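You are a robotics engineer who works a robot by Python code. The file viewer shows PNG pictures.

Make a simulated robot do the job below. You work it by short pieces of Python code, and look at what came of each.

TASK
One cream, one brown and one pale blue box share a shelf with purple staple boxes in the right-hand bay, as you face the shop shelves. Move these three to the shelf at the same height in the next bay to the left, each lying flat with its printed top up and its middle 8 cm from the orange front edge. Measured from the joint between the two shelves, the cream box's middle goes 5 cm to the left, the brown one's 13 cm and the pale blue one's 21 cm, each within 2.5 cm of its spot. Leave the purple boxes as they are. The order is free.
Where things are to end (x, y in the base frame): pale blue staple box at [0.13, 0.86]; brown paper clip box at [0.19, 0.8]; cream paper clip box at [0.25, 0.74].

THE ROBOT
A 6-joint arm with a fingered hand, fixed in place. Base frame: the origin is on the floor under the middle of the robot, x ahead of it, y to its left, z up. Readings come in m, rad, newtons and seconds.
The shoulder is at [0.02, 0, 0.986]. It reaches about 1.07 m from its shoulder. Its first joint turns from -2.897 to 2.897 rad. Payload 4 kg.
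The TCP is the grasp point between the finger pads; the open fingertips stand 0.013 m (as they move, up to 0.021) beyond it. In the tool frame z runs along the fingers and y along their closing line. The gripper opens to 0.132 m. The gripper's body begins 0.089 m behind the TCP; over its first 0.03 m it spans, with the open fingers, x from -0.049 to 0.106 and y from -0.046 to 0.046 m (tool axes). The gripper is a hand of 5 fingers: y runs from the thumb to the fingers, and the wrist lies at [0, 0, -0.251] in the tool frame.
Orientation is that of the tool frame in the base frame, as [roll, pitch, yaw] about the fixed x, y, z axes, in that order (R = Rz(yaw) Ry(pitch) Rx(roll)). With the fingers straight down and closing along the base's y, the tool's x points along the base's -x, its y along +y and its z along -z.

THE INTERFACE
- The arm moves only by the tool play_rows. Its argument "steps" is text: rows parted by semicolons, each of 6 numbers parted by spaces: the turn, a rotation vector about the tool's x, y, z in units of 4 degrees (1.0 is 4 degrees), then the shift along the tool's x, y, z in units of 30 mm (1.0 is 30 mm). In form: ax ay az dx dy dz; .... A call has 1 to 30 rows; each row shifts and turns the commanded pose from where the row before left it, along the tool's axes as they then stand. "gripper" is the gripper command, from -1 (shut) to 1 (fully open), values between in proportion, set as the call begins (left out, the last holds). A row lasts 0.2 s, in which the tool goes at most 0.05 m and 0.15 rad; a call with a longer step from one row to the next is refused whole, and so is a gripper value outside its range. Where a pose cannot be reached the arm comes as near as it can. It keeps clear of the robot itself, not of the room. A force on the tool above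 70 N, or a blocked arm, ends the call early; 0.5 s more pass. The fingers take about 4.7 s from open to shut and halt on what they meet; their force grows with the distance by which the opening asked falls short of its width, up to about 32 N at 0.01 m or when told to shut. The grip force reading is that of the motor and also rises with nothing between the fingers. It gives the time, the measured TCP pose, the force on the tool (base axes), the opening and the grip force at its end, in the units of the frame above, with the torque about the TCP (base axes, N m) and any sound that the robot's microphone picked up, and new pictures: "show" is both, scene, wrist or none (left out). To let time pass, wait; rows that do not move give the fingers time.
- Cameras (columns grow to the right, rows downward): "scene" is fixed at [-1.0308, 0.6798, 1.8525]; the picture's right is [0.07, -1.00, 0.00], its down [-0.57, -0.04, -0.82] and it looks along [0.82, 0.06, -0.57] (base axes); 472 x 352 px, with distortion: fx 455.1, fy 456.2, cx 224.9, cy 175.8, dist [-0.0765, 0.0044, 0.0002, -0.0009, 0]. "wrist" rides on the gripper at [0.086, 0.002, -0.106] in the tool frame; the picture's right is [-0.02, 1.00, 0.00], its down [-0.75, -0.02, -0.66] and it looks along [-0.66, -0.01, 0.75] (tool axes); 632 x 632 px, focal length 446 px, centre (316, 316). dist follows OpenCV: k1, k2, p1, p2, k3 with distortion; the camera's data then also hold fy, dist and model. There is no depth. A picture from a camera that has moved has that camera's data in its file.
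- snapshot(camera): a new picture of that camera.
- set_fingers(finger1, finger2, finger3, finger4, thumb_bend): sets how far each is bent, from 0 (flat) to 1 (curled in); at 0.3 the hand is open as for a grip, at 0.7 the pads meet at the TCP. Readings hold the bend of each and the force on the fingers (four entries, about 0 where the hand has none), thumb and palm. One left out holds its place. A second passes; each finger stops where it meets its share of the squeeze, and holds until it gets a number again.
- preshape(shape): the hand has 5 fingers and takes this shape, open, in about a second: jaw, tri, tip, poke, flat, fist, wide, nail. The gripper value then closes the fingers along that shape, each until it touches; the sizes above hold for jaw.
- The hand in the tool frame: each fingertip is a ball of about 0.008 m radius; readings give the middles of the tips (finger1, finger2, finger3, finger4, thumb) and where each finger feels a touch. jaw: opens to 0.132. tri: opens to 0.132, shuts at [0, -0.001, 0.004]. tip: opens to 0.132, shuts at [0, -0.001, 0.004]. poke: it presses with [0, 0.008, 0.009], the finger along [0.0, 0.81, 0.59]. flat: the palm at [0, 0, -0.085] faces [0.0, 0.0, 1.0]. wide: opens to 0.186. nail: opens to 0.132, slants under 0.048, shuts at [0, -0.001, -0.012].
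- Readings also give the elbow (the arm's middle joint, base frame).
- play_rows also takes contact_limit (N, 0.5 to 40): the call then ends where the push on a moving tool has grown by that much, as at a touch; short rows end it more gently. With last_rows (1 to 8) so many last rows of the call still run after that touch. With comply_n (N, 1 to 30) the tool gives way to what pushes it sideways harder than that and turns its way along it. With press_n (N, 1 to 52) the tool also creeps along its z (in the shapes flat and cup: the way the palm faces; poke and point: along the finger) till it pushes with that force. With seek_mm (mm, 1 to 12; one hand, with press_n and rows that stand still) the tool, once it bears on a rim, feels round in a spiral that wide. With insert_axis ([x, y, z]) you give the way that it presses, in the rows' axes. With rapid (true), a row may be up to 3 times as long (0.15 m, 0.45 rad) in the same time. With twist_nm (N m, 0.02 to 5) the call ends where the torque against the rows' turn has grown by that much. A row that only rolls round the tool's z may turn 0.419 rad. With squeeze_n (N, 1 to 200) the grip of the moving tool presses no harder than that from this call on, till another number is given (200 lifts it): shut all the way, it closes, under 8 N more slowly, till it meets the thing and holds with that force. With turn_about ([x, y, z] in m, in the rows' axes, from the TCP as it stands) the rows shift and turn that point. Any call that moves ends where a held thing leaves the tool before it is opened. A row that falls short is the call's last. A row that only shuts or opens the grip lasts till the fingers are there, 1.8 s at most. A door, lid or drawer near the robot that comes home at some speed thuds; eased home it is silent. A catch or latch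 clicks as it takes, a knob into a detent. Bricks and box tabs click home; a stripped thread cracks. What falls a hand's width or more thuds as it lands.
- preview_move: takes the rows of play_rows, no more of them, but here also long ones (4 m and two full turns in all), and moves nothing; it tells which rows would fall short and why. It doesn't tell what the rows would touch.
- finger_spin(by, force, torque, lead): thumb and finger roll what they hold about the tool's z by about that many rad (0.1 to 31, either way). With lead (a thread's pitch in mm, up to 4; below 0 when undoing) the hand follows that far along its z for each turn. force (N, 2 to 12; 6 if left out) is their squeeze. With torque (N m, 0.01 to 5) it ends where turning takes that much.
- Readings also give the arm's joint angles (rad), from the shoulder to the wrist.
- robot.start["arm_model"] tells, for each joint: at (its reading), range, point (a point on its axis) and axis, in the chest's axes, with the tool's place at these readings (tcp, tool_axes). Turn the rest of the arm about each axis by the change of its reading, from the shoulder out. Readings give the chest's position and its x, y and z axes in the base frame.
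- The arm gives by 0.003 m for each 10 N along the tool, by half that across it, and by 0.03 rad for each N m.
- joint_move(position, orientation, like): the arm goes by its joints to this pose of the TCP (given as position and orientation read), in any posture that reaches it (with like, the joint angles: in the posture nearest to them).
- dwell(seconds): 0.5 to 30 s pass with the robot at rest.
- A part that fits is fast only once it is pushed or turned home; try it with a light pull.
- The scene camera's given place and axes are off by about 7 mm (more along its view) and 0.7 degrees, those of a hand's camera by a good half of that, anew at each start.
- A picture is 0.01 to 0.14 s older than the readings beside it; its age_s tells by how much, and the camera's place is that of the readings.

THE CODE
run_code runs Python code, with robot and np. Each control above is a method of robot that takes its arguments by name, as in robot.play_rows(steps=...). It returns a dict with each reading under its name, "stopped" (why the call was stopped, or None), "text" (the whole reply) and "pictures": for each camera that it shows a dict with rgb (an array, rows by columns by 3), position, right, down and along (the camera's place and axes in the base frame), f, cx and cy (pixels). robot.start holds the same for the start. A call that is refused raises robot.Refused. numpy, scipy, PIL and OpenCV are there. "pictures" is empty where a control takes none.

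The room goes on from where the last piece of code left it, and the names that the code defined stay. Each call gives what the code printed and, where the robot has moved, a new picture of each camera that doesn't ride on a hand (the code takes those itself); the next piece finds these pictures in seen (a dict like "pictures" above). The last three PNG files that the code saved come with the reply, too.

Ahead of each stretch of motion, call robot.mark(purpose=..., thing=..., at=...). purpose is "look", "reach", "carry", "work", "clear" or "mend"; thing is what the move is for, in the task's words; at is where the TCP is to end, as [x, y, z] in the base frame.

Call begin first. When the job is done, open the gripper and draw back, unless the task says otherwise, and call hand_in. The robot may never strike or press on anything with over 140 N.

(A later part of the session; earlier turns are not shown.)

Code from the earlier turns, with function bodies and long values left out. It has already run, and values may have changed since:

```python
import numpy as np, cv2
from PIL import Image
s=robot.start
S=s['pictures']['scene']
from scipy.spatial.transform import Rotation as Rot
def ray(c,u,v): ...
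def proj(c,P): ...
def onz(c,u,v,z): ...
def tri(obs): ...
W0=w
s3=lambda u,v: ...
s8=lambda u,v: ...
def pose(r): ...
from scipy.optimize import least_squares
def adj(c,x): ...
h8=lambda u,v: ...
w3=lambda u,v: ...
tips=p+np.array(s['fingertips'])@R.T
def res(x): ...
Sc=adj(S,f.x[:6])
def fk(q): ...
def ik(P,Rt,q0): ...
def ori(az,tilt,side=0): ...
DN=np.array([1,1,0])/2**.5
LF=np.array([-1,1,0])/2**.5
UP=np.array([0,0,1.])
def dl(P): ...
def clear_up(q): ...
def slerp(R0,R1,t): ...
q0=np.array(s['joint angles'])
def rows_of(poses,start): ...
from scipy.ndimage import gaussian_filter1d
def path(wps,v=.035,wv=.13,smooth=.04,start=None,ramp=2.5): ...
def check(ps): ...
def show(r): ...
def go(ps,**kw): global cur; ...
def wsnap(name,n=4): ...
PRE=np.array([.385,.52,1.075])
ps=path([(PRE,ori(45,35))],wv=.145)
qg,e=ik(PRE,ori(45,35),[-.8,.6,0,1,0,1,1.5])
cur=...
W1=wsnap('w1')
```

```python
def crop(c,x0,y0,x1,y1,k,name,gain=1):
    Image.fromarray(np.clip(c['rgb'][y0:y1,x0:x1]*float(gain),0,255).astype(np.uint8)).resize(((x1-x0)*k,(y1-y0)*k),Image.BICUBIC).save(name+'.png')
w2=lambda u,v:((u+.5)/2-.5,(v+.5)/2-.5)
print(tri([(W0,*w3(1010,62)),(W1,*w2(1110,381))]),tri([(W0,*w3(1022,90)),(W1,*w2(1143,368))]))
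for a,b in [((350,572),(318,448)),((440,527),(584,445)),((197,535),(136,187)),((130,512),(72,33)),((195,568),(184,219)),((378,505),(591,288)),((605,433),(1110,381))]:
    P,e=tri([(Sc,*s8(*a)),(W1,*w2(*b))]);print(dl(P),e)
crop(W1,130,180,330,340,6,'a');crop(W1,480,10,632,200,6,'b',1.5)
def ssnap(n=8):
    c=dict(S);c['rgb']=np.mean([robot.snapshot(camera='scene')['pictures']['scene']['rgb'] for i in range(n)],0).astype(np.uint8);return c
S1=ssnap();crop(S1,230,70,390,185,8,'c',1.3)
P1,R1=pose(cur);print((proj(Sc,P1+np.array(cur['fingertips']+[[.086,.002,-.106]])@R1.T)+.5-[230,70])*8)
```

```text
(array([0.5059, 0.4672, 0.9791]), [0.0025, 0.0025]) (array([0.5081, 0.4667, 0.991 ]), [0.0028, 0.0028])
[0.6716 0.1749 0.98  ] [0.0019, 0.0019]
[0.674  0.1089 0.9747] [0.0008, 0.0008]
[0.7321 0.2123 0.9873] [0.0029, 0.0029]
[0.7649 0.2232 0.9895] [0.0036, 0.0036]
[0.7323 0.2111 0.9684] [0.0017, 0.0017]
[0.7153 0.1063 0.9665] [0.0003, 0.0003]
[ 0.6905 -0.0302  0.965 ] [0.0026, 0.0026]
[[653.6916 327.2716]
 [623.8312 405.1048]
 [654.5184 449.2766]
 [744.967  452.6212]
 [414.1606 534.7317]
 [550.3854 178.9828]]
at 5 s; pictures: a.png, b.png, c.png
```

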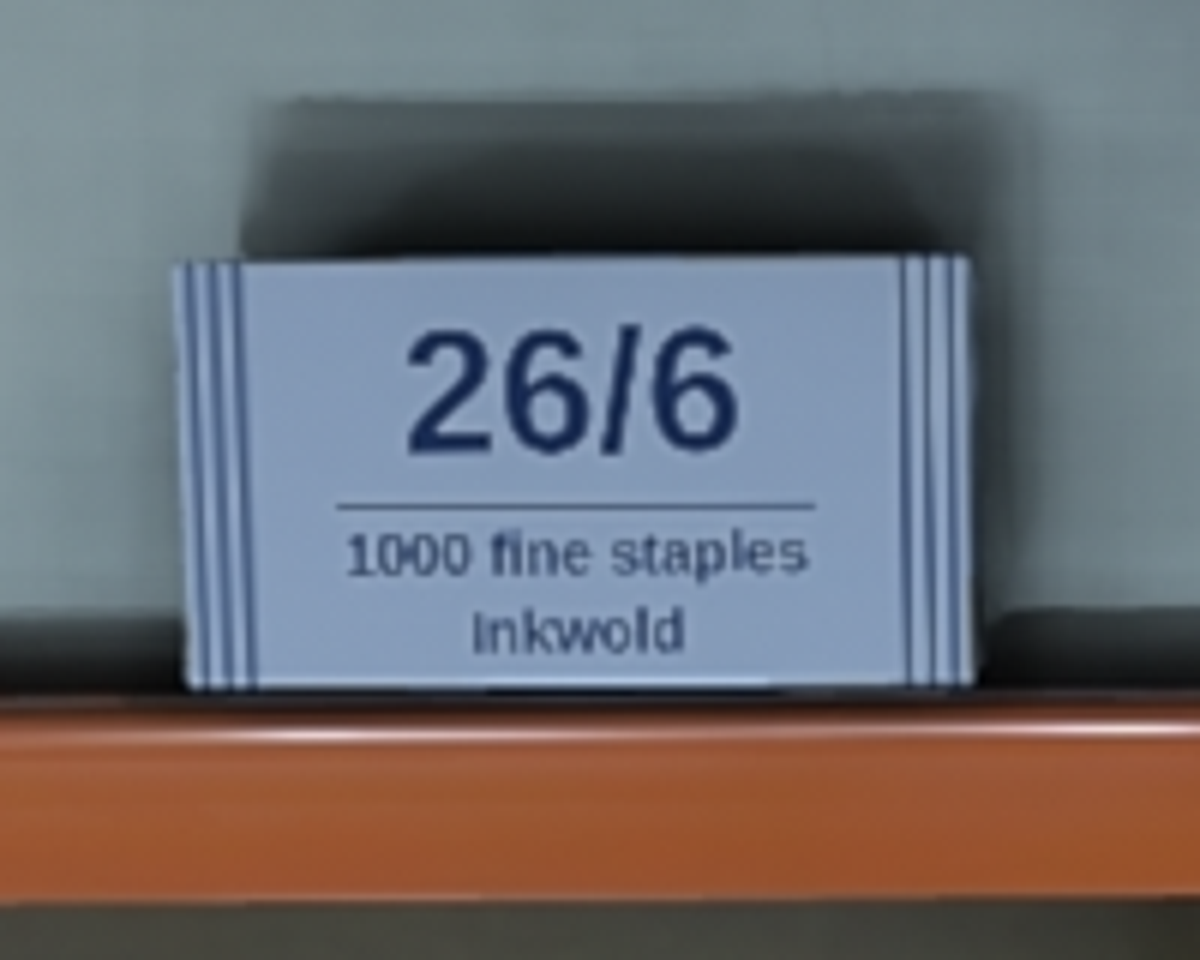

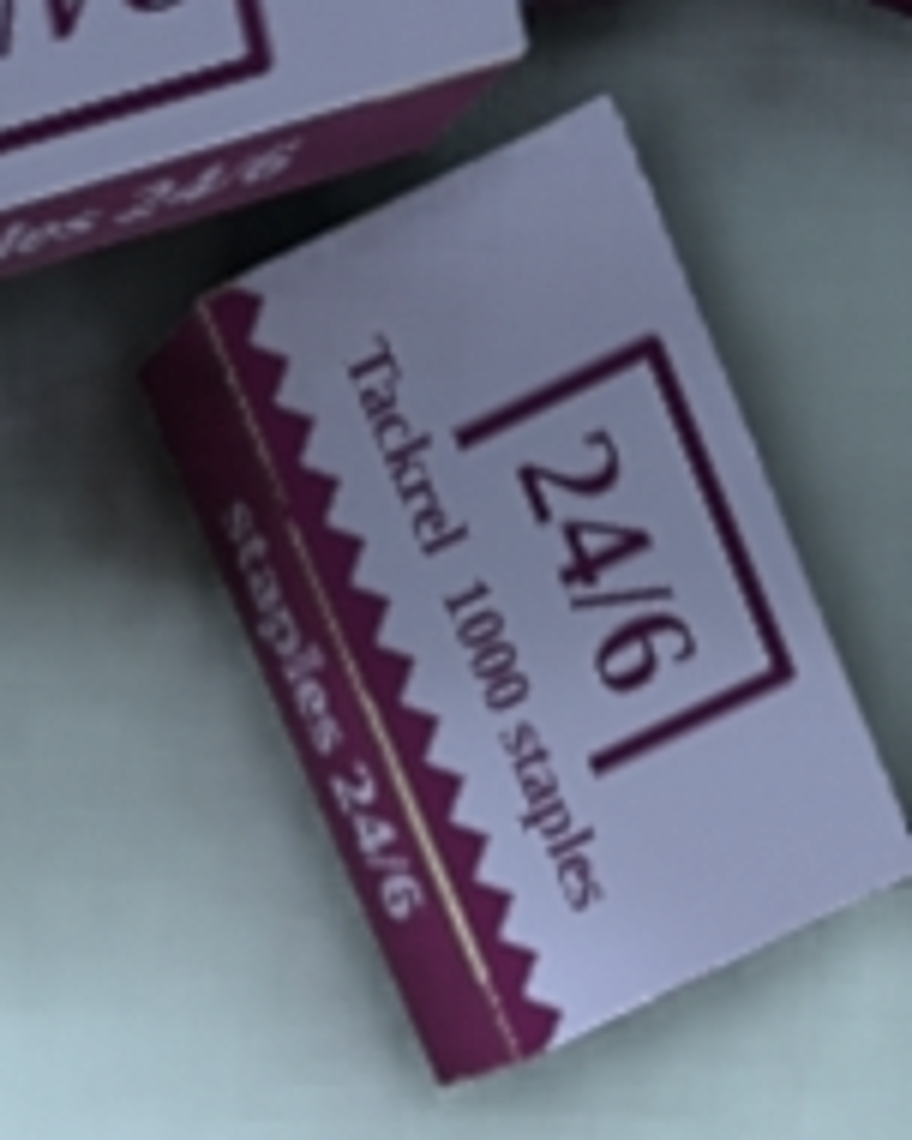

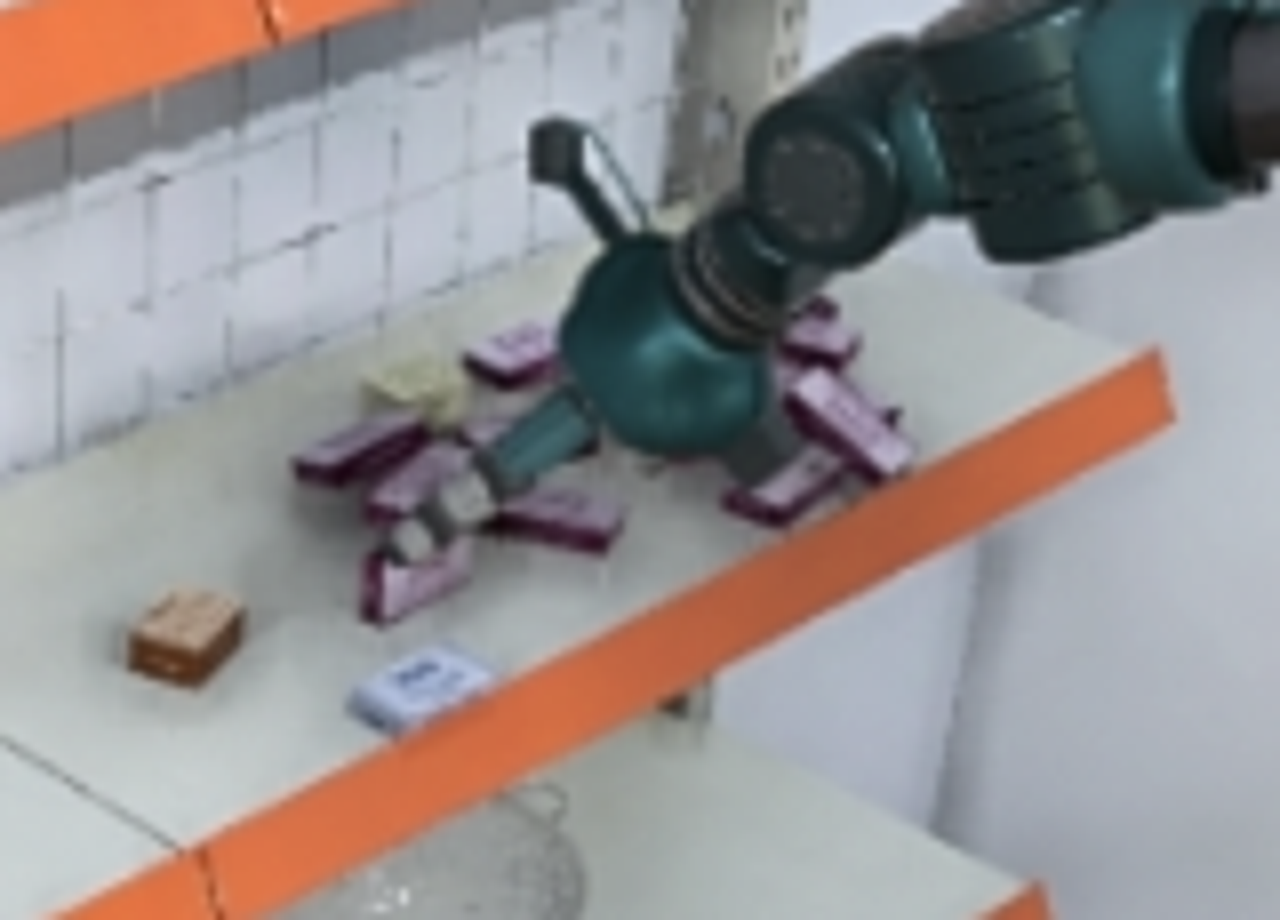

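```python
W0['pose']=pose(s);W1['pose']=pose(cur)
def wadj(c,x):
    Rr=c['pose'][1];return adj(c,np.r_[Rr@x[:3],Rr@x[3:6]])
def cz(x0,y0,k): return lambda u,v:(x0+(u+.5)/k-.5,y0+(v+.5)/k-.5)
a6=cz(130,180,6);b6=cz(480,10,6);c8=cz(230,70,8)
cams={'S':S,'W0':W0,'W1':W1}
pts={'endtop':[('S',s8(1160,226)),('W0',w3(63,587))],'endbot':[('S',s8(1176,298)),('W0',w3(39,501))],
'ltop':[('S',s3(1081,541)),('W0',w3(145,143))],'lbot':[('S',s3(1086,565)),('W0',w3(126,94))],
'pb':[('S',s8(606,433)),('W0',w3(1010,62)),('W1',b6(440,1087))],
'pt':[('W0',w3(1022,90)),('W1',b6(520,1060))],
'pt2':[('W0',w3(957,172)),('W1',b6(925,873)),('S',s8(624,390))],
'blueBL':[('S',s8(350,572)),('W1',a6(173,262))],'blueBR':[('S',s8(442,524)),('W1',a6(972,254))],
'brFLt':[('S',s8(194,531)),('W1',w2(136,187))],'brBLt':[('S',s8(128,512)),('W1',w2(72,33))],'brFLb':[('S',s8(195,569)),('W1',w2(184,219))],'brFRb':[('S',s8(245,517)),('W1',w2(358,149))],
'stFLb':[('S',s8(381,506)),('W1',w2(591,288))],'stFRb':[('S',s8(472,455)),('W1',w2(848,269))]}
known=[('S',tips[0],h8(247,765),1.),('S',tips[4],h8(595,745),1.),('S',P1+R1@cur['fingertips'][4],c8(405,540),1.),('W1',np.array([0,0,.01]),w2(712,1018),6.)]
lines={'top':[('W1',a6(100,706)),('W1',a6(1100,698)),('W0',w3(63,587)),('W0',w3(868,0)),('S',s3(765,529)),('S',s3(160,843)),('S',s8(1160,226))],
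'bot':[('W1',a6(100,905)),('W1',w2(1030,656)),('W0',w3(39,501)),('W0',w3(666,0)),('S',s3(773,559)),('S',s3(171,880)),('S',s8(1176,298))]}
def BA(pts,known,lines,verbose=True):
    names=list(pts)
    def cs(x): return {k:(adj(c,x[:6]) if k=='S' else wadj(c,x[6:12])) for k,c in cams.items()}
    def res(x):
        C=cs(x);o=[]
        for k,P,uv,sg in known:o+=list((proj(C[k],P)[0]-uv)/sg)
        a=x[12];n=np.array([np.cos(a),np.sin(a),0]);t=np.cross(UP,n)
        for j,ob in enumerate(lines.values()):
            P=n*x[13+2*j]+UP*x[14+2*j]
            for k,uv in ob:
                oo,d=ray(C[k],*uv);m=np.cross(P-oo,t);o.append(d@m/np.linalg.norm(m)*450/.6)
        for i,nm in enumerate(names):
            for k,uv in pts[nm]:o+=list((proj(C[k],x[17+3*i:20+3*i])[0]-uv)/(.5 if k=='S' else .8))
        return np.r_[o,x[:3]/.008,x[3:6]/.007,x[6:9]/.005,x[9:12]/.003]
    x0=np.r_[np.zeros(12),np.pi/4,.635,.98,.62,.94,np.concatenate([tri([(cams[k],*uv) for k,uv in pts[n]])[0] for n in names])]
    f=least_squares(res,x0,loss='soft_l1',x_scale=.01);x=f.x
    sd=np.sqrt(np.diag(np.linalg.inv(f.jac.T@f.jac)))
    print('S',x[:6],'W',x[6:12],'ang',np.degrees(x[12]),'lines',x[13:17],sd[13:17],'rms',np.sqrt(np.mean(f.fun**2)),np.abs(f.fun).max())
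    out={n:x[17+3*i:20+3*i] for i,n in enumerate(names)}
    for i,n in enumerate(names):print(n,dl(out[n]),sd[19+3*i].round(4))
    return x,cs(x),out
X,C,PP=BA(pts,known,lines)
print('joint',dl(onz(C['S'],*s3(765,529),X[14])))
```

```text
S [ 0.001  -0.0031 -0.0087 -0.0013 -0.0014 -0.    ] W [ 0.0014  0.0017 -0.0029 -0.      0.002   0.0059] ang 44.71781494904675 lines [0.6385 0.9769 0.6168 0.9443] [0.0015 0.0042 0.0014 0.0042] rms 0.6634114416810417 2.830622093039885
endtop [ 0.6365 -0.4208  0.9763] 0.0084
endbot [ 0.6169 -0.4195  0.941 ] 0.008
ltop [ 0.644  -0.4225  0.6205] 0.0091
lbot [ 0.6252 -0.4228  0.5834] 0.0092
pb [ 0.6905 -0.0267  0.9734] 0.0043
pt [ 0.6909 -0.0277  0.984 ] 0.0043
pt2 [ 0.7041 -0.0568  0.9872] 0.0043
blueBL [0.6759 0.1707 0.9848] 0.0042
blueBR [0.6759 0.1057 0.983 ] 0.0043
brFLt [0.7345 0.2069 0.9924] 0.0042
brBLt [0.7675 0.2186 0.9932] 0.0042
brFLb [0.7343 0.2061 0.9723] 0.0042
brFRb [0.7491 0.1604 0.9754] 0.0043
stFLb [0.7155 0.1037 0.9737] 0.0044
stFRb [0.7186 0.0395 0.9755] 0.0048
joint [0.636  0.2993 0.9769]
at 5 s; pictures: none, as the robot has not moved
```

```python
def xy(d,l,z): return DN*d+LF*l+UP*z
def pinch(az,tilt,wd):
    f3=np.array([-.0122,wd/2+.008,.0128]);th=np.array([0,-wd/2-.010,.0108])
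    y=f3-th;y/=np.linalg.norm(y);z=np.array([0,0,1.])-y*y[2];z/=np.linalg.norm(z)
    G=np.stack([np.cross(y,z),y,z],1)
    return ori(az,tilt)@G.T,(f3-.008*y+th+.010*y)/2
cb=np.array([onz(C['W1'],*a6(*u),.984) for u in[(173,262),(972,254),(978,686),(186,692)]]);print([dl(c) for c in cb],dl(cb.mean(0)))
print('uncorrected',dl(np.mean([onz(W1,*a6(*u),.984) for u in[(173,262),(972,254),(978,686),(186,692)]],0)))
for t in(33,35,38,40):
  for az in(45,50):
    Rg,off=pinch(az,t,.065)
    for z in(.98,1.01):
        q,e=ik(xy(.702,.513,z)-Rg@off,Rg,[-1.6,1,0,.7,.6,.8,1.7]);print(t,az,z,q,round(e,4),round(clear_up(q),3))
for t in(35,40,45):
    Rg,off=pinch(48,t,.048);q,e=ik(onz(C['S'],*s8(412,258),.992)+[0,0,.04]-Rg@off,Rg,qg);print(onz(C['S'],*s8(412,258),.992),q,e,clear_up(q))
o,d=ray(C['S'],*s3(793,224));print(dl(o+d*(.617-o@DN)/(d@DN)))
```

```text
[array([0.676, 0.171, 0.984]), array([0.6757, 0.1056, 0.984 ]), array([0.6405, 0.1058, 0.984 ]), array([0.6408, 0.1717, 0.984 ])] [0.6583 0.1385 0.984 ]
uncorrected [0.6548 0.1417 0.984 ]
33 45 0.98 [-1.6379  1.1105  0.      0.4362  0.8839  0.9964  1.3886] 0.0105 0.056
33 45 1.01 [-1.637   1.0719  0.      0.444   0.8901  1.006   1.3697] 0.018 0.038
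33 50 0.98 [-1.6254  1.1106  0.      0.4246  0.8327  1.017   1.344 ] 0.0013 0.05
33 50 1.01 [-1.6243  1.0718  0.      0.4326  0.8381  1.0277  1.3265] 0.0089 0.031
35 45 0.98 [-1.648   1.1167  0.      0.4316  0.9071  0.9659  1.3785] 0.0061 0.061
35 45 1.01 [-1.6472  1.0779  0.      0.4391  0.9136  0.9756  1.3586] 0.0135 0.043
35 50 0.98 [-1.6241  1.0332  0.      0.612   0.7245  0.9055  1.4765] 0.0 0.057
35 50 1.01 [-1.634   1.0771  0.      0.4284  0.8605  0.9982  1.3164] 0.0039 0.035
38 45 0.98 [-1.6597  1.0971  0.      0.4933  0.8941  0.8951  1.4189] 0.0 0.07
38 45 1.01 [-1.662   1.088   0.      0.4309  0.9458  0.9298  1.345 ] 0.0068 0.051
38 50 0.98 [-1.6301  0.9792  0.      0.7528  0.674   0.7873  1.5575] 0.0 0.07
38 50 1.01 [-1.6379  1.0035  0.      0.6126  0.7649  0.8751  1.445 ] 0.0 0.046
40 45 0.98 [-1.6615  1.0357  0.      0.6484  0.8182  0.7988  1.5248] 0.0 0.078
40 45 1.01 [-1.6715  1.0953  0.      0.4249  0.9656  0.899   1.3379] 0.0024 0.056
40 50 0.98 [-1.6357  0.9557  0.      0.8198  0.6606  0.7192  1.5914] 0.0 0.078
40 50 1.01 [-1.6412  0.9636  0.      0.7161  0.7232  0.7937  1.5083] 0.0 0.055
[0.65   0.5581 0.992 ] [-0.7046  0.7485  0.      1.0471 -0.0624  0.7351  1.321 ] 4.39424705750731e-10 -0.04466759165113725
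[0.65   0.5581 0.992 ] [-0.7002  0.7038  0.      1.1718 -0.0692  0.5683  1.32  ] 1.2161345143387152e-12 -0.03717270242956535
[0.65   0.5581 0.992 ] [-0.6956  0.6699  0.      1.2799 -0.0766  0.4074  1.318 ] 1.564117985052768e-08 -0.023910936477206497
[0.617  0.298  1.3452]
at 5 s; pictures: none, as the robot has not moved
```

```python
def clear_up(q):
    P,Rr,pts=fk(q);sp=[]
    for t in np.linspace(0,1,12):
        sp+= [(pts[1]*(1-t)+pts[3]*t,.07),(pts[3]*(1-t)+pts[4]*t,.07),(pts[4]*(1-t)+pts[5]*t,.06),(pts[5]*(1-t)+(P-.11*Rr[:,2])*t,.055)]
    sp.append((P+Rr@[.086,0,-.106],.03))
    return min(np.hypot(max(0.615-c@DN,0),max(1.338-c[2],0))-r for c,r in sp)
Rg,off=pinch(44.7,38,.065)
Gb=xy(.659,.139,.980)
robot.mark(purpose='reach',thing='pale blue staple box',at=(Gb-Rg@off).tolist())
ps=path([(Gb+UP*.030-Rg@off,Rg)],v=.015,wv=.05);check(ps)
go(ps,gripper=.39,squeeze_n=10);print(cur['bend'])
W2=wsnap('w2');W2['pose']=pose(cur)
def tipsw():
    P,Rr=pose(cur);return np.array([dl(P+Rr@t) for t in cur['fingertips']])
print(tipsw())
```

```text
rows 7 min clear 0.074 ikerr 0.0 q end [-1.1433  0.3689  0.      1.8248  0.2565  0.3144  1.6367] min q5 0.31
{'stopped': None, 'clock': 7.2, 'position': [0.365, 0.5641, 1.0235], 'orientation': [3.007, -0.646, 0.963], 'wrist_force': [0.5, -0.7, -0.4], 'finger_gap': 0.0918, 'finger_force': 0.2, 'finger forces': [0.1, 0.0, 0.0, 0.1, 0.0, 0.1], 'fingertips': [[0.0346, 0.1029, -0.0124], [0.0124, 0.0534, 0.0051], [-0.0121, 0.0531, 0.0048], [-0.0354, 0.1029, -0.012], [-0.0003, -0.0574, 0.003]], 'joint angles': [-1.147, 0.368, 0.0, 1.82, 0.258, 0.323, 1.639]}
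[0.01, 0.43, 0.43, 0.01, 0.42]
[[0.6864 0.0442 1.0652]
 [0.6749 0.0896 1.0327]
 [0.6555 0.0864 1.0181]
 [0.6317 0.0343 1.0227]
 [0.6531 0.1975 1.0148]]
at 7 s; pictures: scene, w2.png
```

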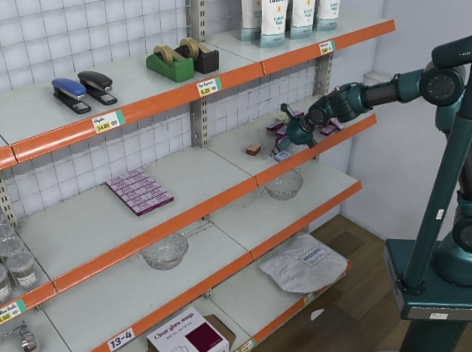

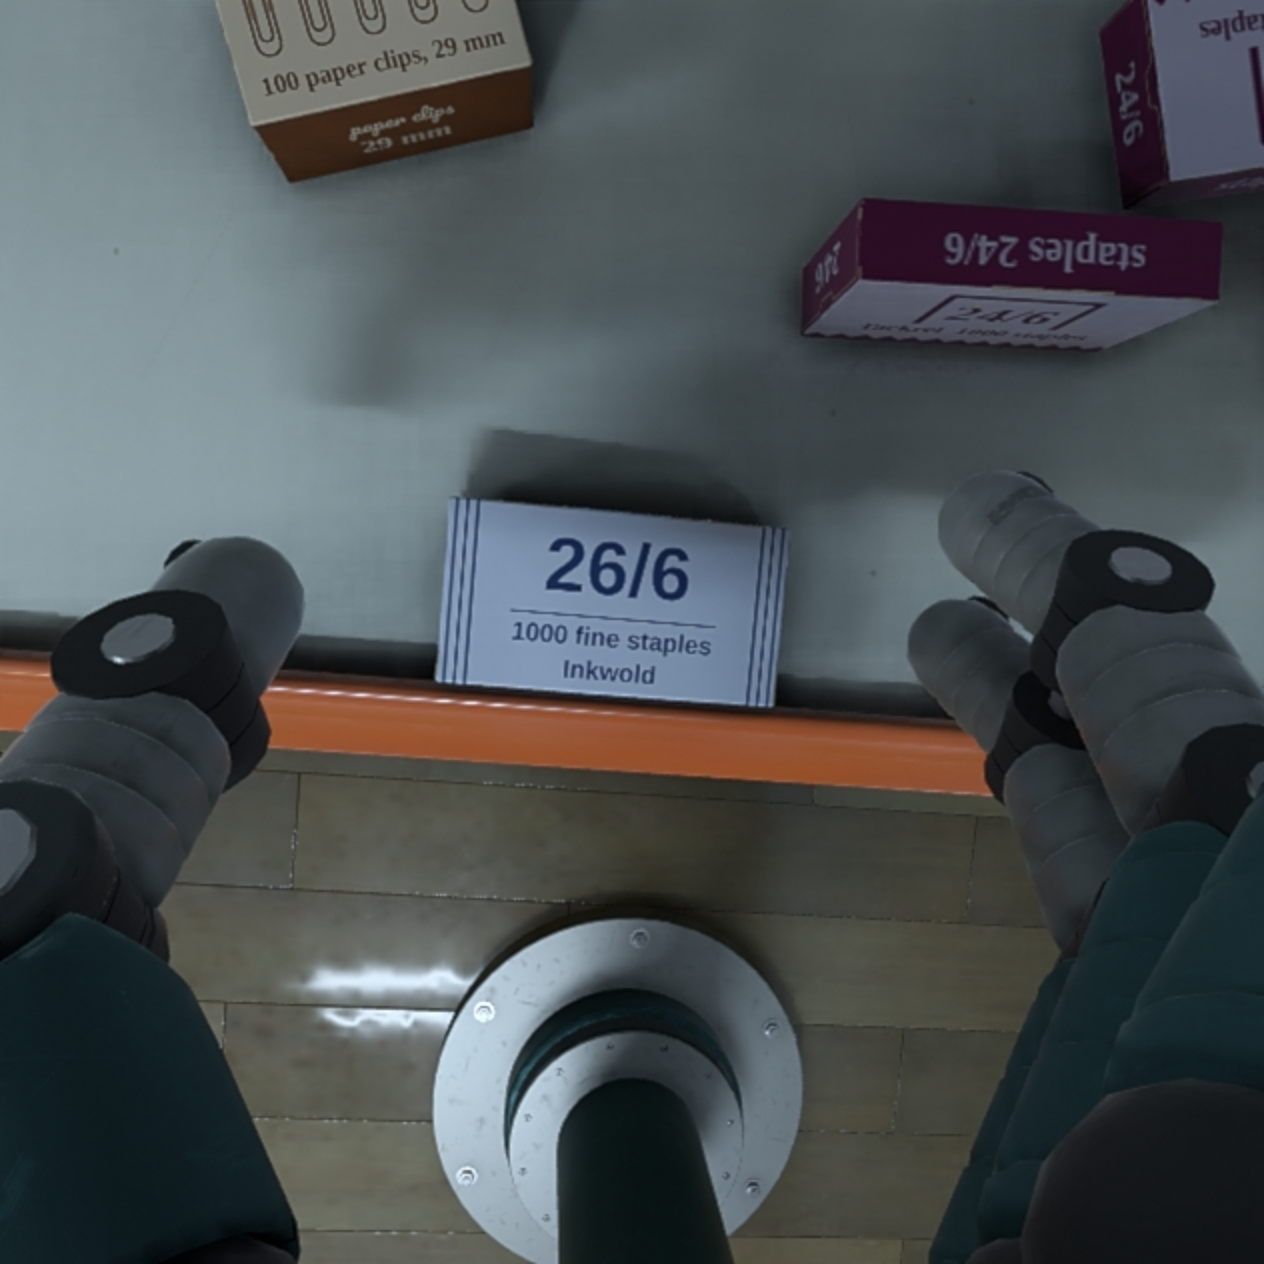

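```python
cams['W2']=W2
for n,uv in dict(blueBL=(450,496),blueBR=(789,528),brFLt=(254,125),brFLb=(290,182),brFRb=(533,127),stFLb=(803,336),stFRb=(1102,350)).items():pts[n].append(('W2',w2(*uv)))
pts['blueFL']=[('W1',a6(186,692)),('W2',w2(435,682))];pts['blueFR']=[('W1',a6(978,686)),('W2',w2(774,707))]
pts['dot1']=[('W1',w2(67,290)),('W2',w2(116,251))];pts['dot2']=[('W1',w2(625,347)),('W2',w2(833,413))];pts['dot3']=[('W1',w2(672,475)),('W2',w2(873,573))]
pts['stBLt']=[('W1',w2(578,179)),('W2',w2(863,198))];pts['stFLt']=[('W1',w2(581,241)),('W2',w2(861,279))];pts['stFRt']=[('W1',w2(883,219)),('W2',w2(1219,301))]
lines['top']+=[('W2',w2(300,681)),('W2',w2(900,721))];lines['bot']+=[('W2',w2(300,751)),('W2',w2(950,793))]
known.append(('W2',np.array([0,0,.01]),w2(627,1100),6.))
X,C,PP=BA(pts,known,lines)
P2,R2=pose(cur);print((proj(C['W2'],P2+np.array(cur['fingertips'])@R2.T)+.5)*2,(proj(W2,P2+np.array(cur['fingertips'])@R2.T)+.5)*2)
```

```text
S [ 0.0029 -0.0042 -0.0109  0.0011 -0.0008 -0.0006] W [-0.0023  0.0071 -0.0019 -0.0007  0.001   0.0027] ang 44.53417866178567 lines [0.6368 0.9807 0.6156 0.9476] [0.001  0.0032 0.0009 0.0031] rms 0.676130016277484 3.317333863630587
endtop [ 0.6323 -0.4149  0.9815] 0.0077
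endbot [ 0.6132 -0.4139  0.946 ] 0.0073
ltop [ 0.6399 -0.4154  0.6284] 0.0077
lbot [ 0.6213 -0.4155  0.5915] 0.0077
pb [ 0.6889 -0.0258  0.9771] 0.0033
pt [ 0.6893 -0.0268  0.9876] 0.0034
pt2 [ 0.7024 -0.0559  0.9908] 0.0033
blueBL [0.6749 0.1707 0.9883] 0.0028
blueBR [0.6745 0.1059 0.9875] 0.0026
brFLt [0.7335 0.2065 0.9961] 0.0028
brBLt [0.7662 0.2183 0.9966] 0.003
brFLb [0.7333 0.2062 0.9752] 0.0029
brFRb [0.7479 0.1606 0.9783] 0.0028
stFLb [0.714  0.1039 0.978 ] 0.0026
stFRb [0.7175 0.0399 0.9784] 0.0025
blueFL [0.6402 0.171  0.9893] 0.0031
blueFR [0.6396 0.1062 0.9889] 0.0028
dot1 [0.7174 0.2387 0.9724] 0.0043
dot2 [0.6997 0.0957 0.9764] 0.0028
dot3 [0.6676 0.0842 0.9766] 0.0028
stBLt [0.7273 0.1047 1.0112] 0.0025
stFLt [0.714  0.1042 1.0124] 0.0025
stFRt [0.7177 0.0402 1.0113] 0.0024
[[1513.1273  429.6626]
 [ 983.7366  516.9007]
 [ 946.7906  644.5707]
 [1246.8905  812.3896]
 [ 246.5802  607.0608]] [[1506.6551  416.6931]
 [ 986.8702  504.1624]
 [ 950.1311  630.591 ]
 [1245.2864  795.8243]
 [ 262.4834  593.3319]]
at 7 s; pictures: none, as the robot has not moved
```

```python
def pinch(az,tilt,wd,dx=.0122):
    f3=np.array([-dx,wd/2+.008,.005]);th=np.array([0,-wd/2-.010,.003])
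    y=f3-th;y/=np.linalg.norm(y);z=np.array([0,0,1.])-y*y[2];z/=np.linalg.norm(z)
    G=np.stack([np.cross(y,z),y,z],1)
    return ori(az,tilt)@G.T,(f3-.008*y+th+.010*y)/2
Rg,off=pinch(48,37,.065,.0112)
Gb=xy(.6585,.1385,.986)
T=Gb-Rg@off
for t in([.0124,.047,.005],[-.0122,.047,.005],[-.0122,.0405,.005],[-.0354,.1029,-.012],[0,-.05,.003],[0,-.0425,.003]):print(dl(T+Rg@t))
ps=path([(T+UP*.006,Rg)],v=.005,wv=.03,ramp=1.5)+[(T+UP*z,Rg) for z in np.arange(.005,-.0061,-.001)]
check(ps)
go(ps,gripper=.21,contact_limit=2.5);print(cur['bend'],cur['text']);print(tipsw())
W3=wsnap('w3');W3['pose']=pose(cur)
```

```text
[0.6801 0.0954 1.0007]
[0.6608 0.0911 0.9861]
[0.6599 0.0975 0.9854]
[0.6404 0.0319 0.9914]
[0.6552 0.1887 0.9853]
[0.6563 0.1813 0.986 ]
rows 18 min clear 0.102 ikerr 0.0 q end [-1.1111  0.4131  0.      1.8586  0.1926  0.2433  1.6111] min q5 0.24
{'stopped': "stopped in row 18: the force on the tool changed by as much as was asked; the commanded pose now lies on the row's line, as far along as the tool got", 'clock': 11.4, 'position': [0.3674, 0.5637, 0.9899], 'orientation': [3.02, -0.641, 1.006], 'wrist_force': [-0.7, -0.5, 0.3], 'finger_gap': 0.0797, 'finger_force': 0.1, 'finger forces': [0.0, 0.0, 0.0, 0.1, 0.7, 0.0], 'fingertips': [[0.0346, 0.1029, -0.0124], [0.0119, 0.0468, 0.0053], [-0.0119, 0.0471, 0.0049], [-0.0354, 0.1029, -0.012], [-0.0003, -0.0502, 0.003]], 'joint angles': [-1.112, 0.405, 0.0, 1.864, 0.19, 0.241, 1.613]}
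[0.01, 0.46, 0.46, 0.01, 0.46] clock: 11.4
position: [0.3674, 0.5637, 0.9899]
orientation: [3.02, -0.641, 1.006]
wrist_force: [-0.7, -0.5, 0.3]
moment: [0.03, 0.01, 0.0]
finger_gap: 0.0797
finger_force: 0.1
shape: tip
bend: [0.01, 0.46, 0.46, 0.01, 0.46]
finger forces: [0.0, 0.0, 0.0, 0.1, 0.7, 0.0]
fingertips: [[0.0346, 0.1029, -0.0124], [0.0119, 0.0468, 0.0053], [-0.0119, 0.0471, 0.0049], [-0.0354, 0.1029, -0.012], [-0.0003, -0.0502, 0.003]]
touch: [-, -, -, -, [-0.0065, -0.0569, 0.013]]
joint angles: [-1.112, 0.405, 0.0, 1.864, 0.19, 0.241, 1.613]
elbow: [0.1149, 0.1951, 1.3874]
joints allow a turn about the tool's z of: [1.396, -4.538]
chest position: [-0.0011, 0.0007, 0.9855]
chest axes: [[1.0, 0.0, 0.0], [0.0, 1.0, 0.0], [0.0, 0.0, 1.0]]
stopped in row 18: the force on the tool changed by as much as was asked; the commanded pose now lies on the row's line, as far along as the tool got
[[0.693  0.0434 1.0305]
 [0.6778 0.0949 0.9973]
 [0.6589 0.0904 0.9835]
 [0.6385 0.0312 0.9883]
 [0.6526 0.1882 0.9825]]
at 11 s; pictures: scene, w3.png
```

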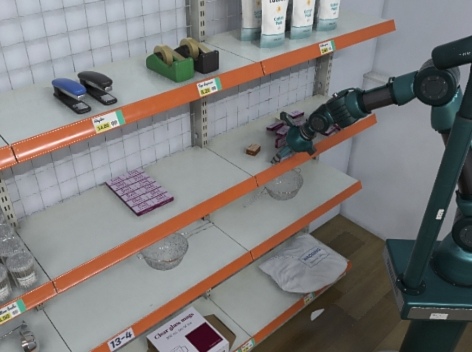

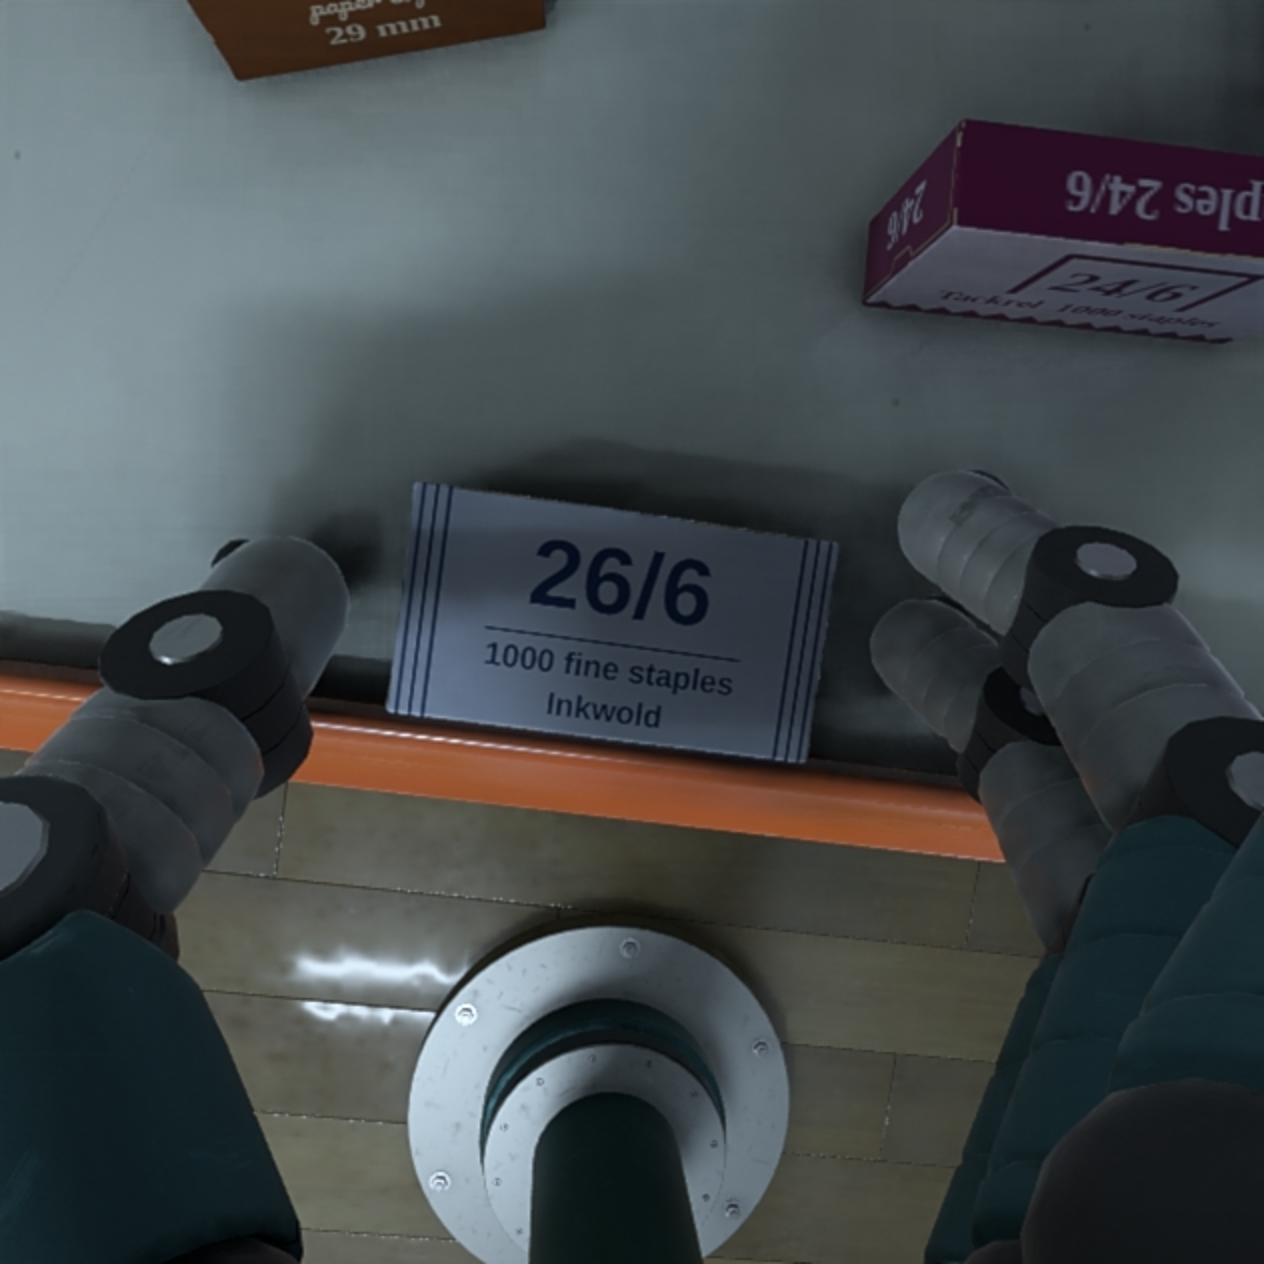

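```python
P3,R3=pose(cur);print(cur['touch'],dl(P3+R3@[-0.0065,-0.0569,0.013]))
cams['W3']=W3
for n,uv in dict(blueBL=(413,481),blueBR=(839,543),blueFL=(386,711),blueFR=(807,763),brFLb=(239,81),brFRb=(545,28),stFLb=(865,304),stFRb=(1228,342),dot1=(17,155),dot2=(895,402),stBLt=(964,119),stFLt=(955,225)).items():pts[n].append(('W3',w2(*uv)))
X,C,PP=BA(pts,known,lines)
S3=ssnap();crop(S3,260,125,320,170,20,'c',1.4);crop(W3,80,220,500,430,3,'a',1.6)
```

```text
[None, None, None, None, [-0.0065, -0.0569, 0.013]] [0.6528 0.1938 0.9701]
S [ 0.0055 -0.0054 -0.0135 -0.002   0.0027  0.0009] W [-0.0047 -0.0055  0.0023  0.0047  0.0009  0.003 ] ang 44.332321622908836 lines [0.6381 0.9824 0.6165 0.9498] [0.0009 0.0028 0.0009 0.0029] rms 0.8440326666529727 3.1833617397613807
endtop [ 0.6379 -0.4262  0.976 ] 0.008
endbot [ 0.6174 -0.4232  0.9414] 0.0076
ltop [ 0.6464 -0.4247  0.621 ] 0.0078
lbot [ 0.6277 -0.4247  0.5837] 0.0078
pb [ 0.6901 -0.0261  0.9787] 0.003
pt [ 0.6905 -0.0271  0.9894] 0.0031
pt2 [ 0.7036 -0.0562  0.9925] 0.003
blueBL [0.6772 0.1716 0.9888] 0.0025
blueBR [0.6763 0.1061 0.9894] 0.0024
brFLt [0.7369 0.2074 0.9964] 0.0027
brBLt [0.769  0.2183 0.9975] 0.0028
brFLb [0.7364 0.207  0.9748] 0.0029
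brFRb [0.7507 0.1607 0.9782] 0.0026
stFLb [0.7161 0.1038 0.9789] 0.0024
stFRb [0.7195 0.0393 0.9785] 0.0024
blueFL [0.6423 0.172  0.9897] 0.003
blueFR [0.6414 0.1065 0.9905] 0.0025
dot1 [0.7211 0.241  0.9708] 0.0032
dot2 [0.7017 0.0956 0.9769] 0.0025
dot3 [0.6694 0.0842 0.9778] 0.0025
stBLt [0.7298 0.1045 1.0117] 0.0023
stFLt [0.7166 0.1041 1.0127] 0.0023
stFRt [0.7199 0.04   1.0128] 0.0022
at 11 s; pictures: c.png, a.png
```

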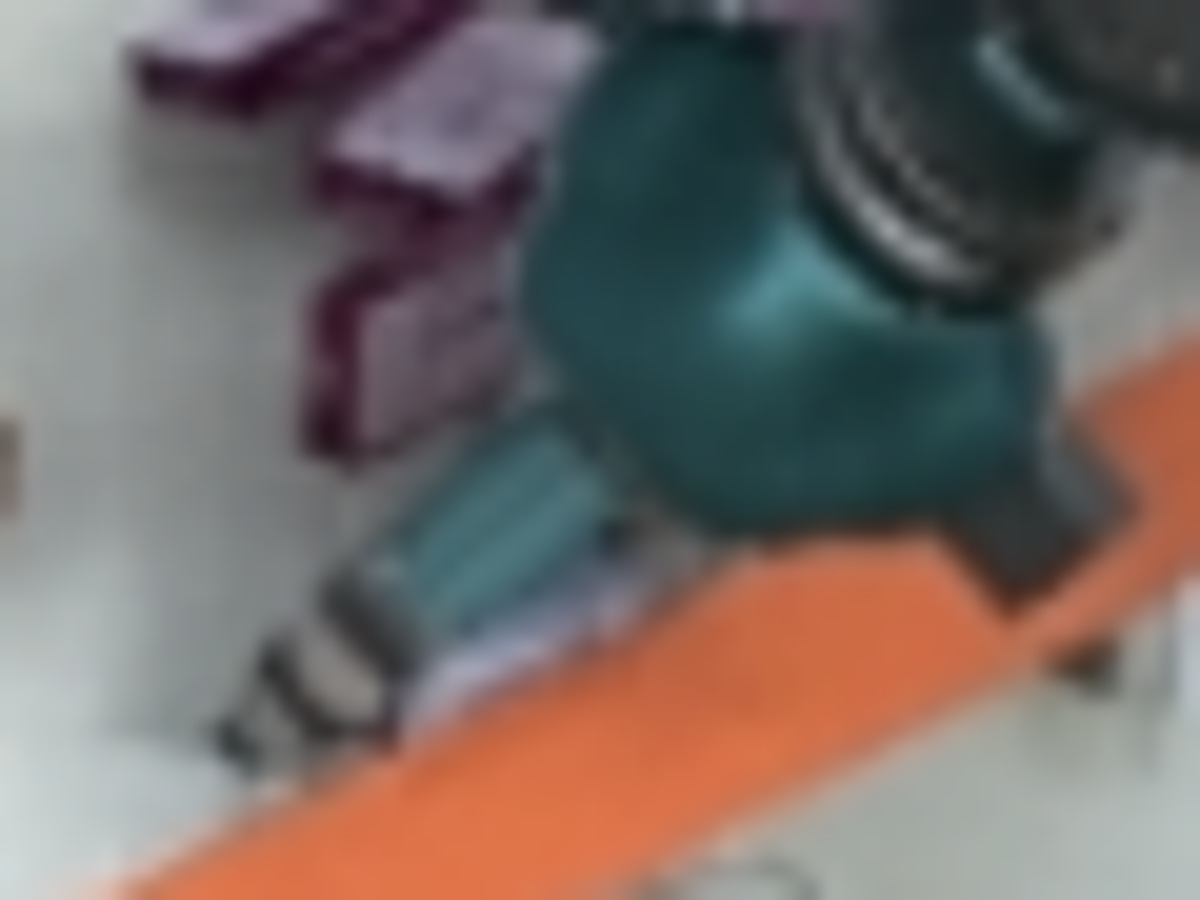

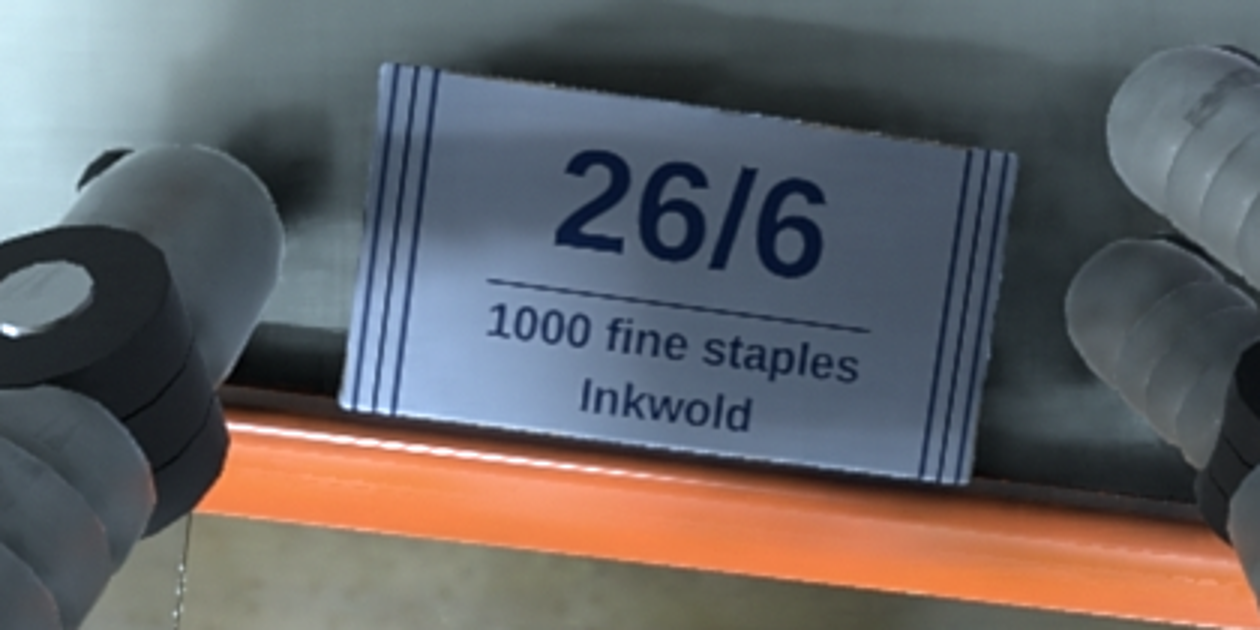

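```python
cur=robot.set_fingers(finger3=.56,thumb_bend=.56);show(cur);print(cur['bend'],cur['touch'],cur['moment']);print(tipsw())
def touches():
    P,Rr=pose(cur);return [None if t is None else dl(P+Rr@t) for t in cur['touch']]
print(touches())
W4=wsnap('w4')
```

```text
{'stopped': None, 'clock': 12.6, 'position': [0.3681, 0.5644, 0.99], 'orientation': [3.018, -0.641, 1.006], 'wrist_force': [0.7, 0.5, 0.3], 'finger_gap': 0.1288, 'finger_force': 5.5, 'finger forces': [0.0, 0.1, 6.1, 0.1, 6.1, 0.0], 'fingertips': [[0.0346, 0.1029, -0.0124], [0.0119, 0.0468, 0.0053], [-0.0116, 0.0419, 0.0059], [-0.0354, 0.1029, -0.012], [0.0, -0.0361, 0.0035]], 'joint angles': [-1.112, 0.407, 0.0, 1.862, 0.192, 0.243, 1.611]}
[0.01, 0.46, 0.5, 0.01, 0.54] [None, None, [-0.0098, 0.036, 0.0053], None, [-0.0012, -0.0275, 0.0025]] [-0.01, 0.0, -0.01]
[[0.6939 0.0435 1.0307]
 [0.6787 0.0949 0.9975]
 [0.66   0.0956 0.9825]
 [0.6394 0.0312 0.9885]
 [0.6563 0.1744 0.9836]]
[None, None, array([0.6602, 0.1017, 0.9835]), None, array([0.656 , 0.1657, 0.9846])]
at 13 s; pictures: scene, w4.png
```

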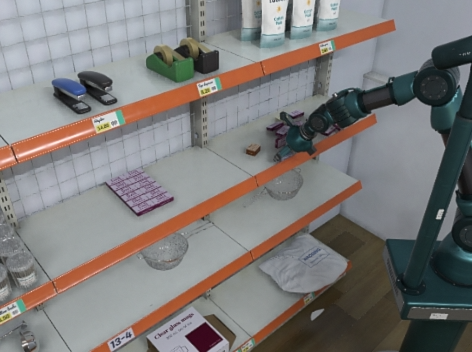

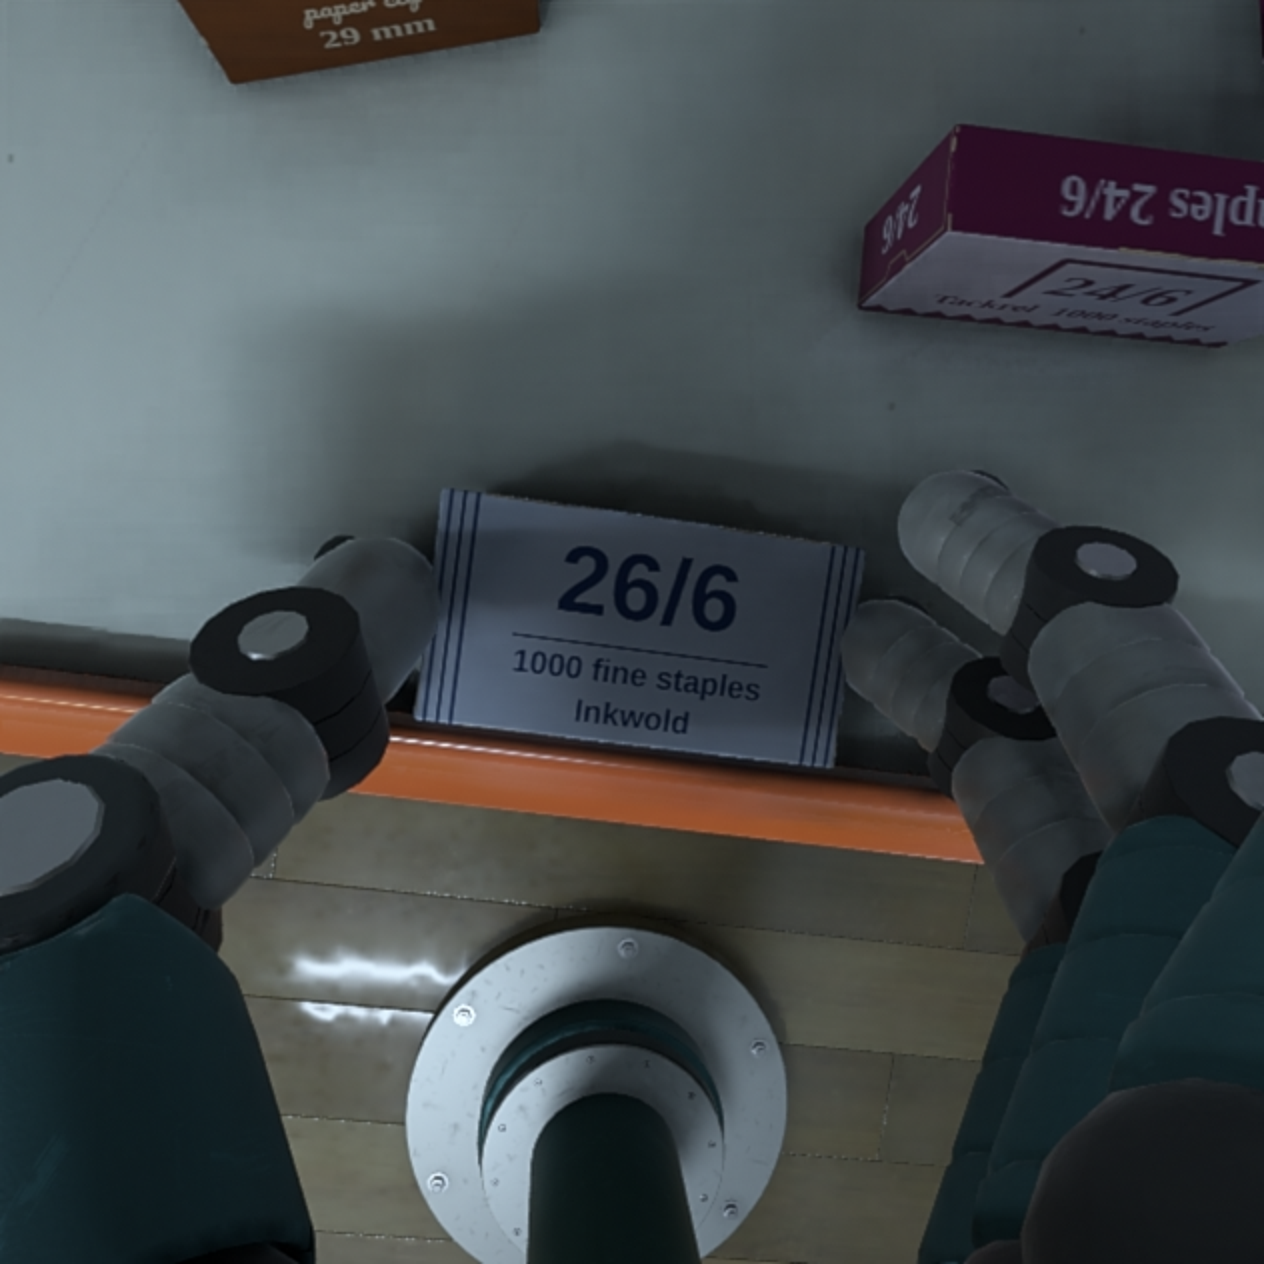

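```python
print([dl(onz(C['S'],*s3(*u),.972)) for u in[(415,648),(522,600),(318,553)]])
Pg,Rgr=pose(cur);Bc=xy(.658,.1337,.984);offb=Rgr.T@(Bc-Pg)
def Rz(a): return Rot.from_euler('z',a,degrees=True).as_matrix()
def held(d,l,dz,yaw):
    Rr=Rz(yaw)@Rgr;return (xy(d,l,Bc[2]+dz)-Rr@offb,Rr)
for yaw in(0,2,3,5):
  for dz in(0,.012):
    print(yaw,dz,ik(*held(.70,.511,dz,yaw),[-1.6,1,0,.7,.6,.8,1.7]))
ps=path([held(.662,.135,.04,0),held(.675,.30,.04,2),held(.697,.48,.03,5),held(.70,.511,.010,4)],v=.022,smooth=.025);check(ps)
print(np.array([dl(P+Rr@offb) for P,Rr in ps]))
print(robot.preview_move(steps=rows_of(ps,pose(cur)))['text'])
```

```text
[array([0.7328, 0.7043, 0.972 ]), array([0.7249, 0.5756, 0.972 ]), array([0.9473, 0.6953, 0.972 ])]
0 0 (array([-1.639 ,  1.0355,  0.    ,  0.6343,  0.7519,  0.8502,  1.5184]), np.float64(7.753873350653045e-10))
0 0.012 (array([-1.6434,  1.0568,  0.    ,  0.5516,  0.8076,  0.8942,  1.4516]), np.float64(1.1448754118627065e-12))
2 0 (array([-1.6284,  1.0001,  0.    ,  0.711 ,  0.6814,  0.8156,  1.5526]), np.float64(2.583085812570283e-10))
2 0.012 (array([-1.6313,  1.0081,  0.    ,  0.6588,  0.7152,  0.8496,  1.5108]), np.float64(6.215197904579488e-11))
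3 0 (array([-1.6233,  0.986 ,  0.    ,  0.7411,  0.6515,  0.8009,  1.5631]), np.float64(4.956447186115997e-09))
3 0.012 (array([-1.6259,  0.9912,  0.    ,  0.6953,  0.6805,  0.8331,  1.5268]), np.float64(4.779594441462359e-14))
5 0 (array([-1.6133,  0.9619,  0.    ,  0.7919,  0.5977,  0.7748,  1.5765]), np.float64(4.102708891060242e-13))
5 0.012 (array([-1.6154,  0.9636,  0.    ,  0.7538,  0.6205,  0.8048,  1.5474]), np.float64(5.54612974811834e-13))
rows 21 min clear 0.077 ikerr 0.0 q end [-1.6202  0.9758  0.      0.7339  0.6447  0.813   1.5444] min q5 0.26
[[0.6589 0.134  0.9927]
 [0.6606 0.135  1.0096]
 [0.6626 0.1442 1.0226]
 [0.6643 0.1647 1.024 ]
 [0.6661 0.1865 1.024 ]
 [0.6678 0.2083 1.024 ]
 [0.6695 0.2301 1.024 ]
 [0.6712 0.2519 1.024 ]
 [0.6729 0.2737 1.024 ]
 [0.6747 0.2955 1.0239]
 [0.6771 0.3172 1.023 ]
 [0.6798 0.3389 1.0218]
 [0.6824 0.3606 1.0206]
 [0.6851 0.3823 1.0194]
 [0.6877 0.4039 1.0182]
 [0.6904 0.4256 1.017 ]
 [0.693  0.4473 1.0158]
 [0.6956 0.4689 1.0142]
 [0.6978 0.4889 1.0078]
 [0.6993 0.5037 0.9987]
 [0.7    0.511  0.994 ]]
every row is in reach
fingertips at the last pose, as now bent (base frame): [[0.227, 0.825, 1.04], [0.178, 0.847, 1.007], [0.164, 0.832, 0.992], [0.2, 0.776, 0.998], [0.103, 0.882, 0.994]]
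at 13 s; pictures: scene
```

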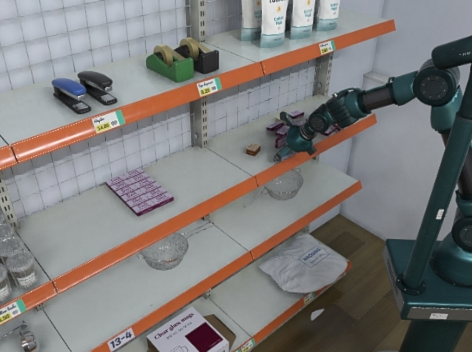

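```python
robot.mark(purpose='carry',thing='pale blue staple box',at=held(.70,.511,0,1)[0].tolist())
ps=path([held(.662,.135,.04,0),held(.675,.30,.04,1),held(.695,.475,.03,2),held(.699,.510,.012,1)],v=.02,smooth=.025);check(ps)
go(ps);print(touches())
W5=wsnap('w5');W5['pose']=pose(cur)
```

```text
rows 23 min clear 0.078 ikerr 0.0 q end [-1.6362  1.0179  0.      0.6376  0.7445  0.8594  1.5015] min q5 0.26
{'stopped': None, 'clock': 17.6, 'position': [0.1319, 0.8583, 1.0027], 'orientation': [3.02, -0.639, 1.023], 'wrist_force': [0.2, 0.0, -0.7], 'finger_gap': 0.1274, 'finger_force': 6.5, 'finger forces': [0.0, 0.0, 6.6, 0.0, 6.6, 0.1], 'fingertips': [[0.0346, 0.1029, -0.0124], [0.0119, 0.0468, 0.0053], [-0.0118, 0.0434, 0.0049], [-0.0354, 0.1029, -0.012], [-0.0002, -0.0347, 0.0033]], 'joint angles': [-1.635, 1.018, 0.0, 0.635, 0.744, 0.864, 1.499]}
[None, None, array([0.7005, 0.4746, 0.9971]), None, array([0.6965, 0.5405, 0.9969])]
at 18 s; pictures: scene, w5.png
```

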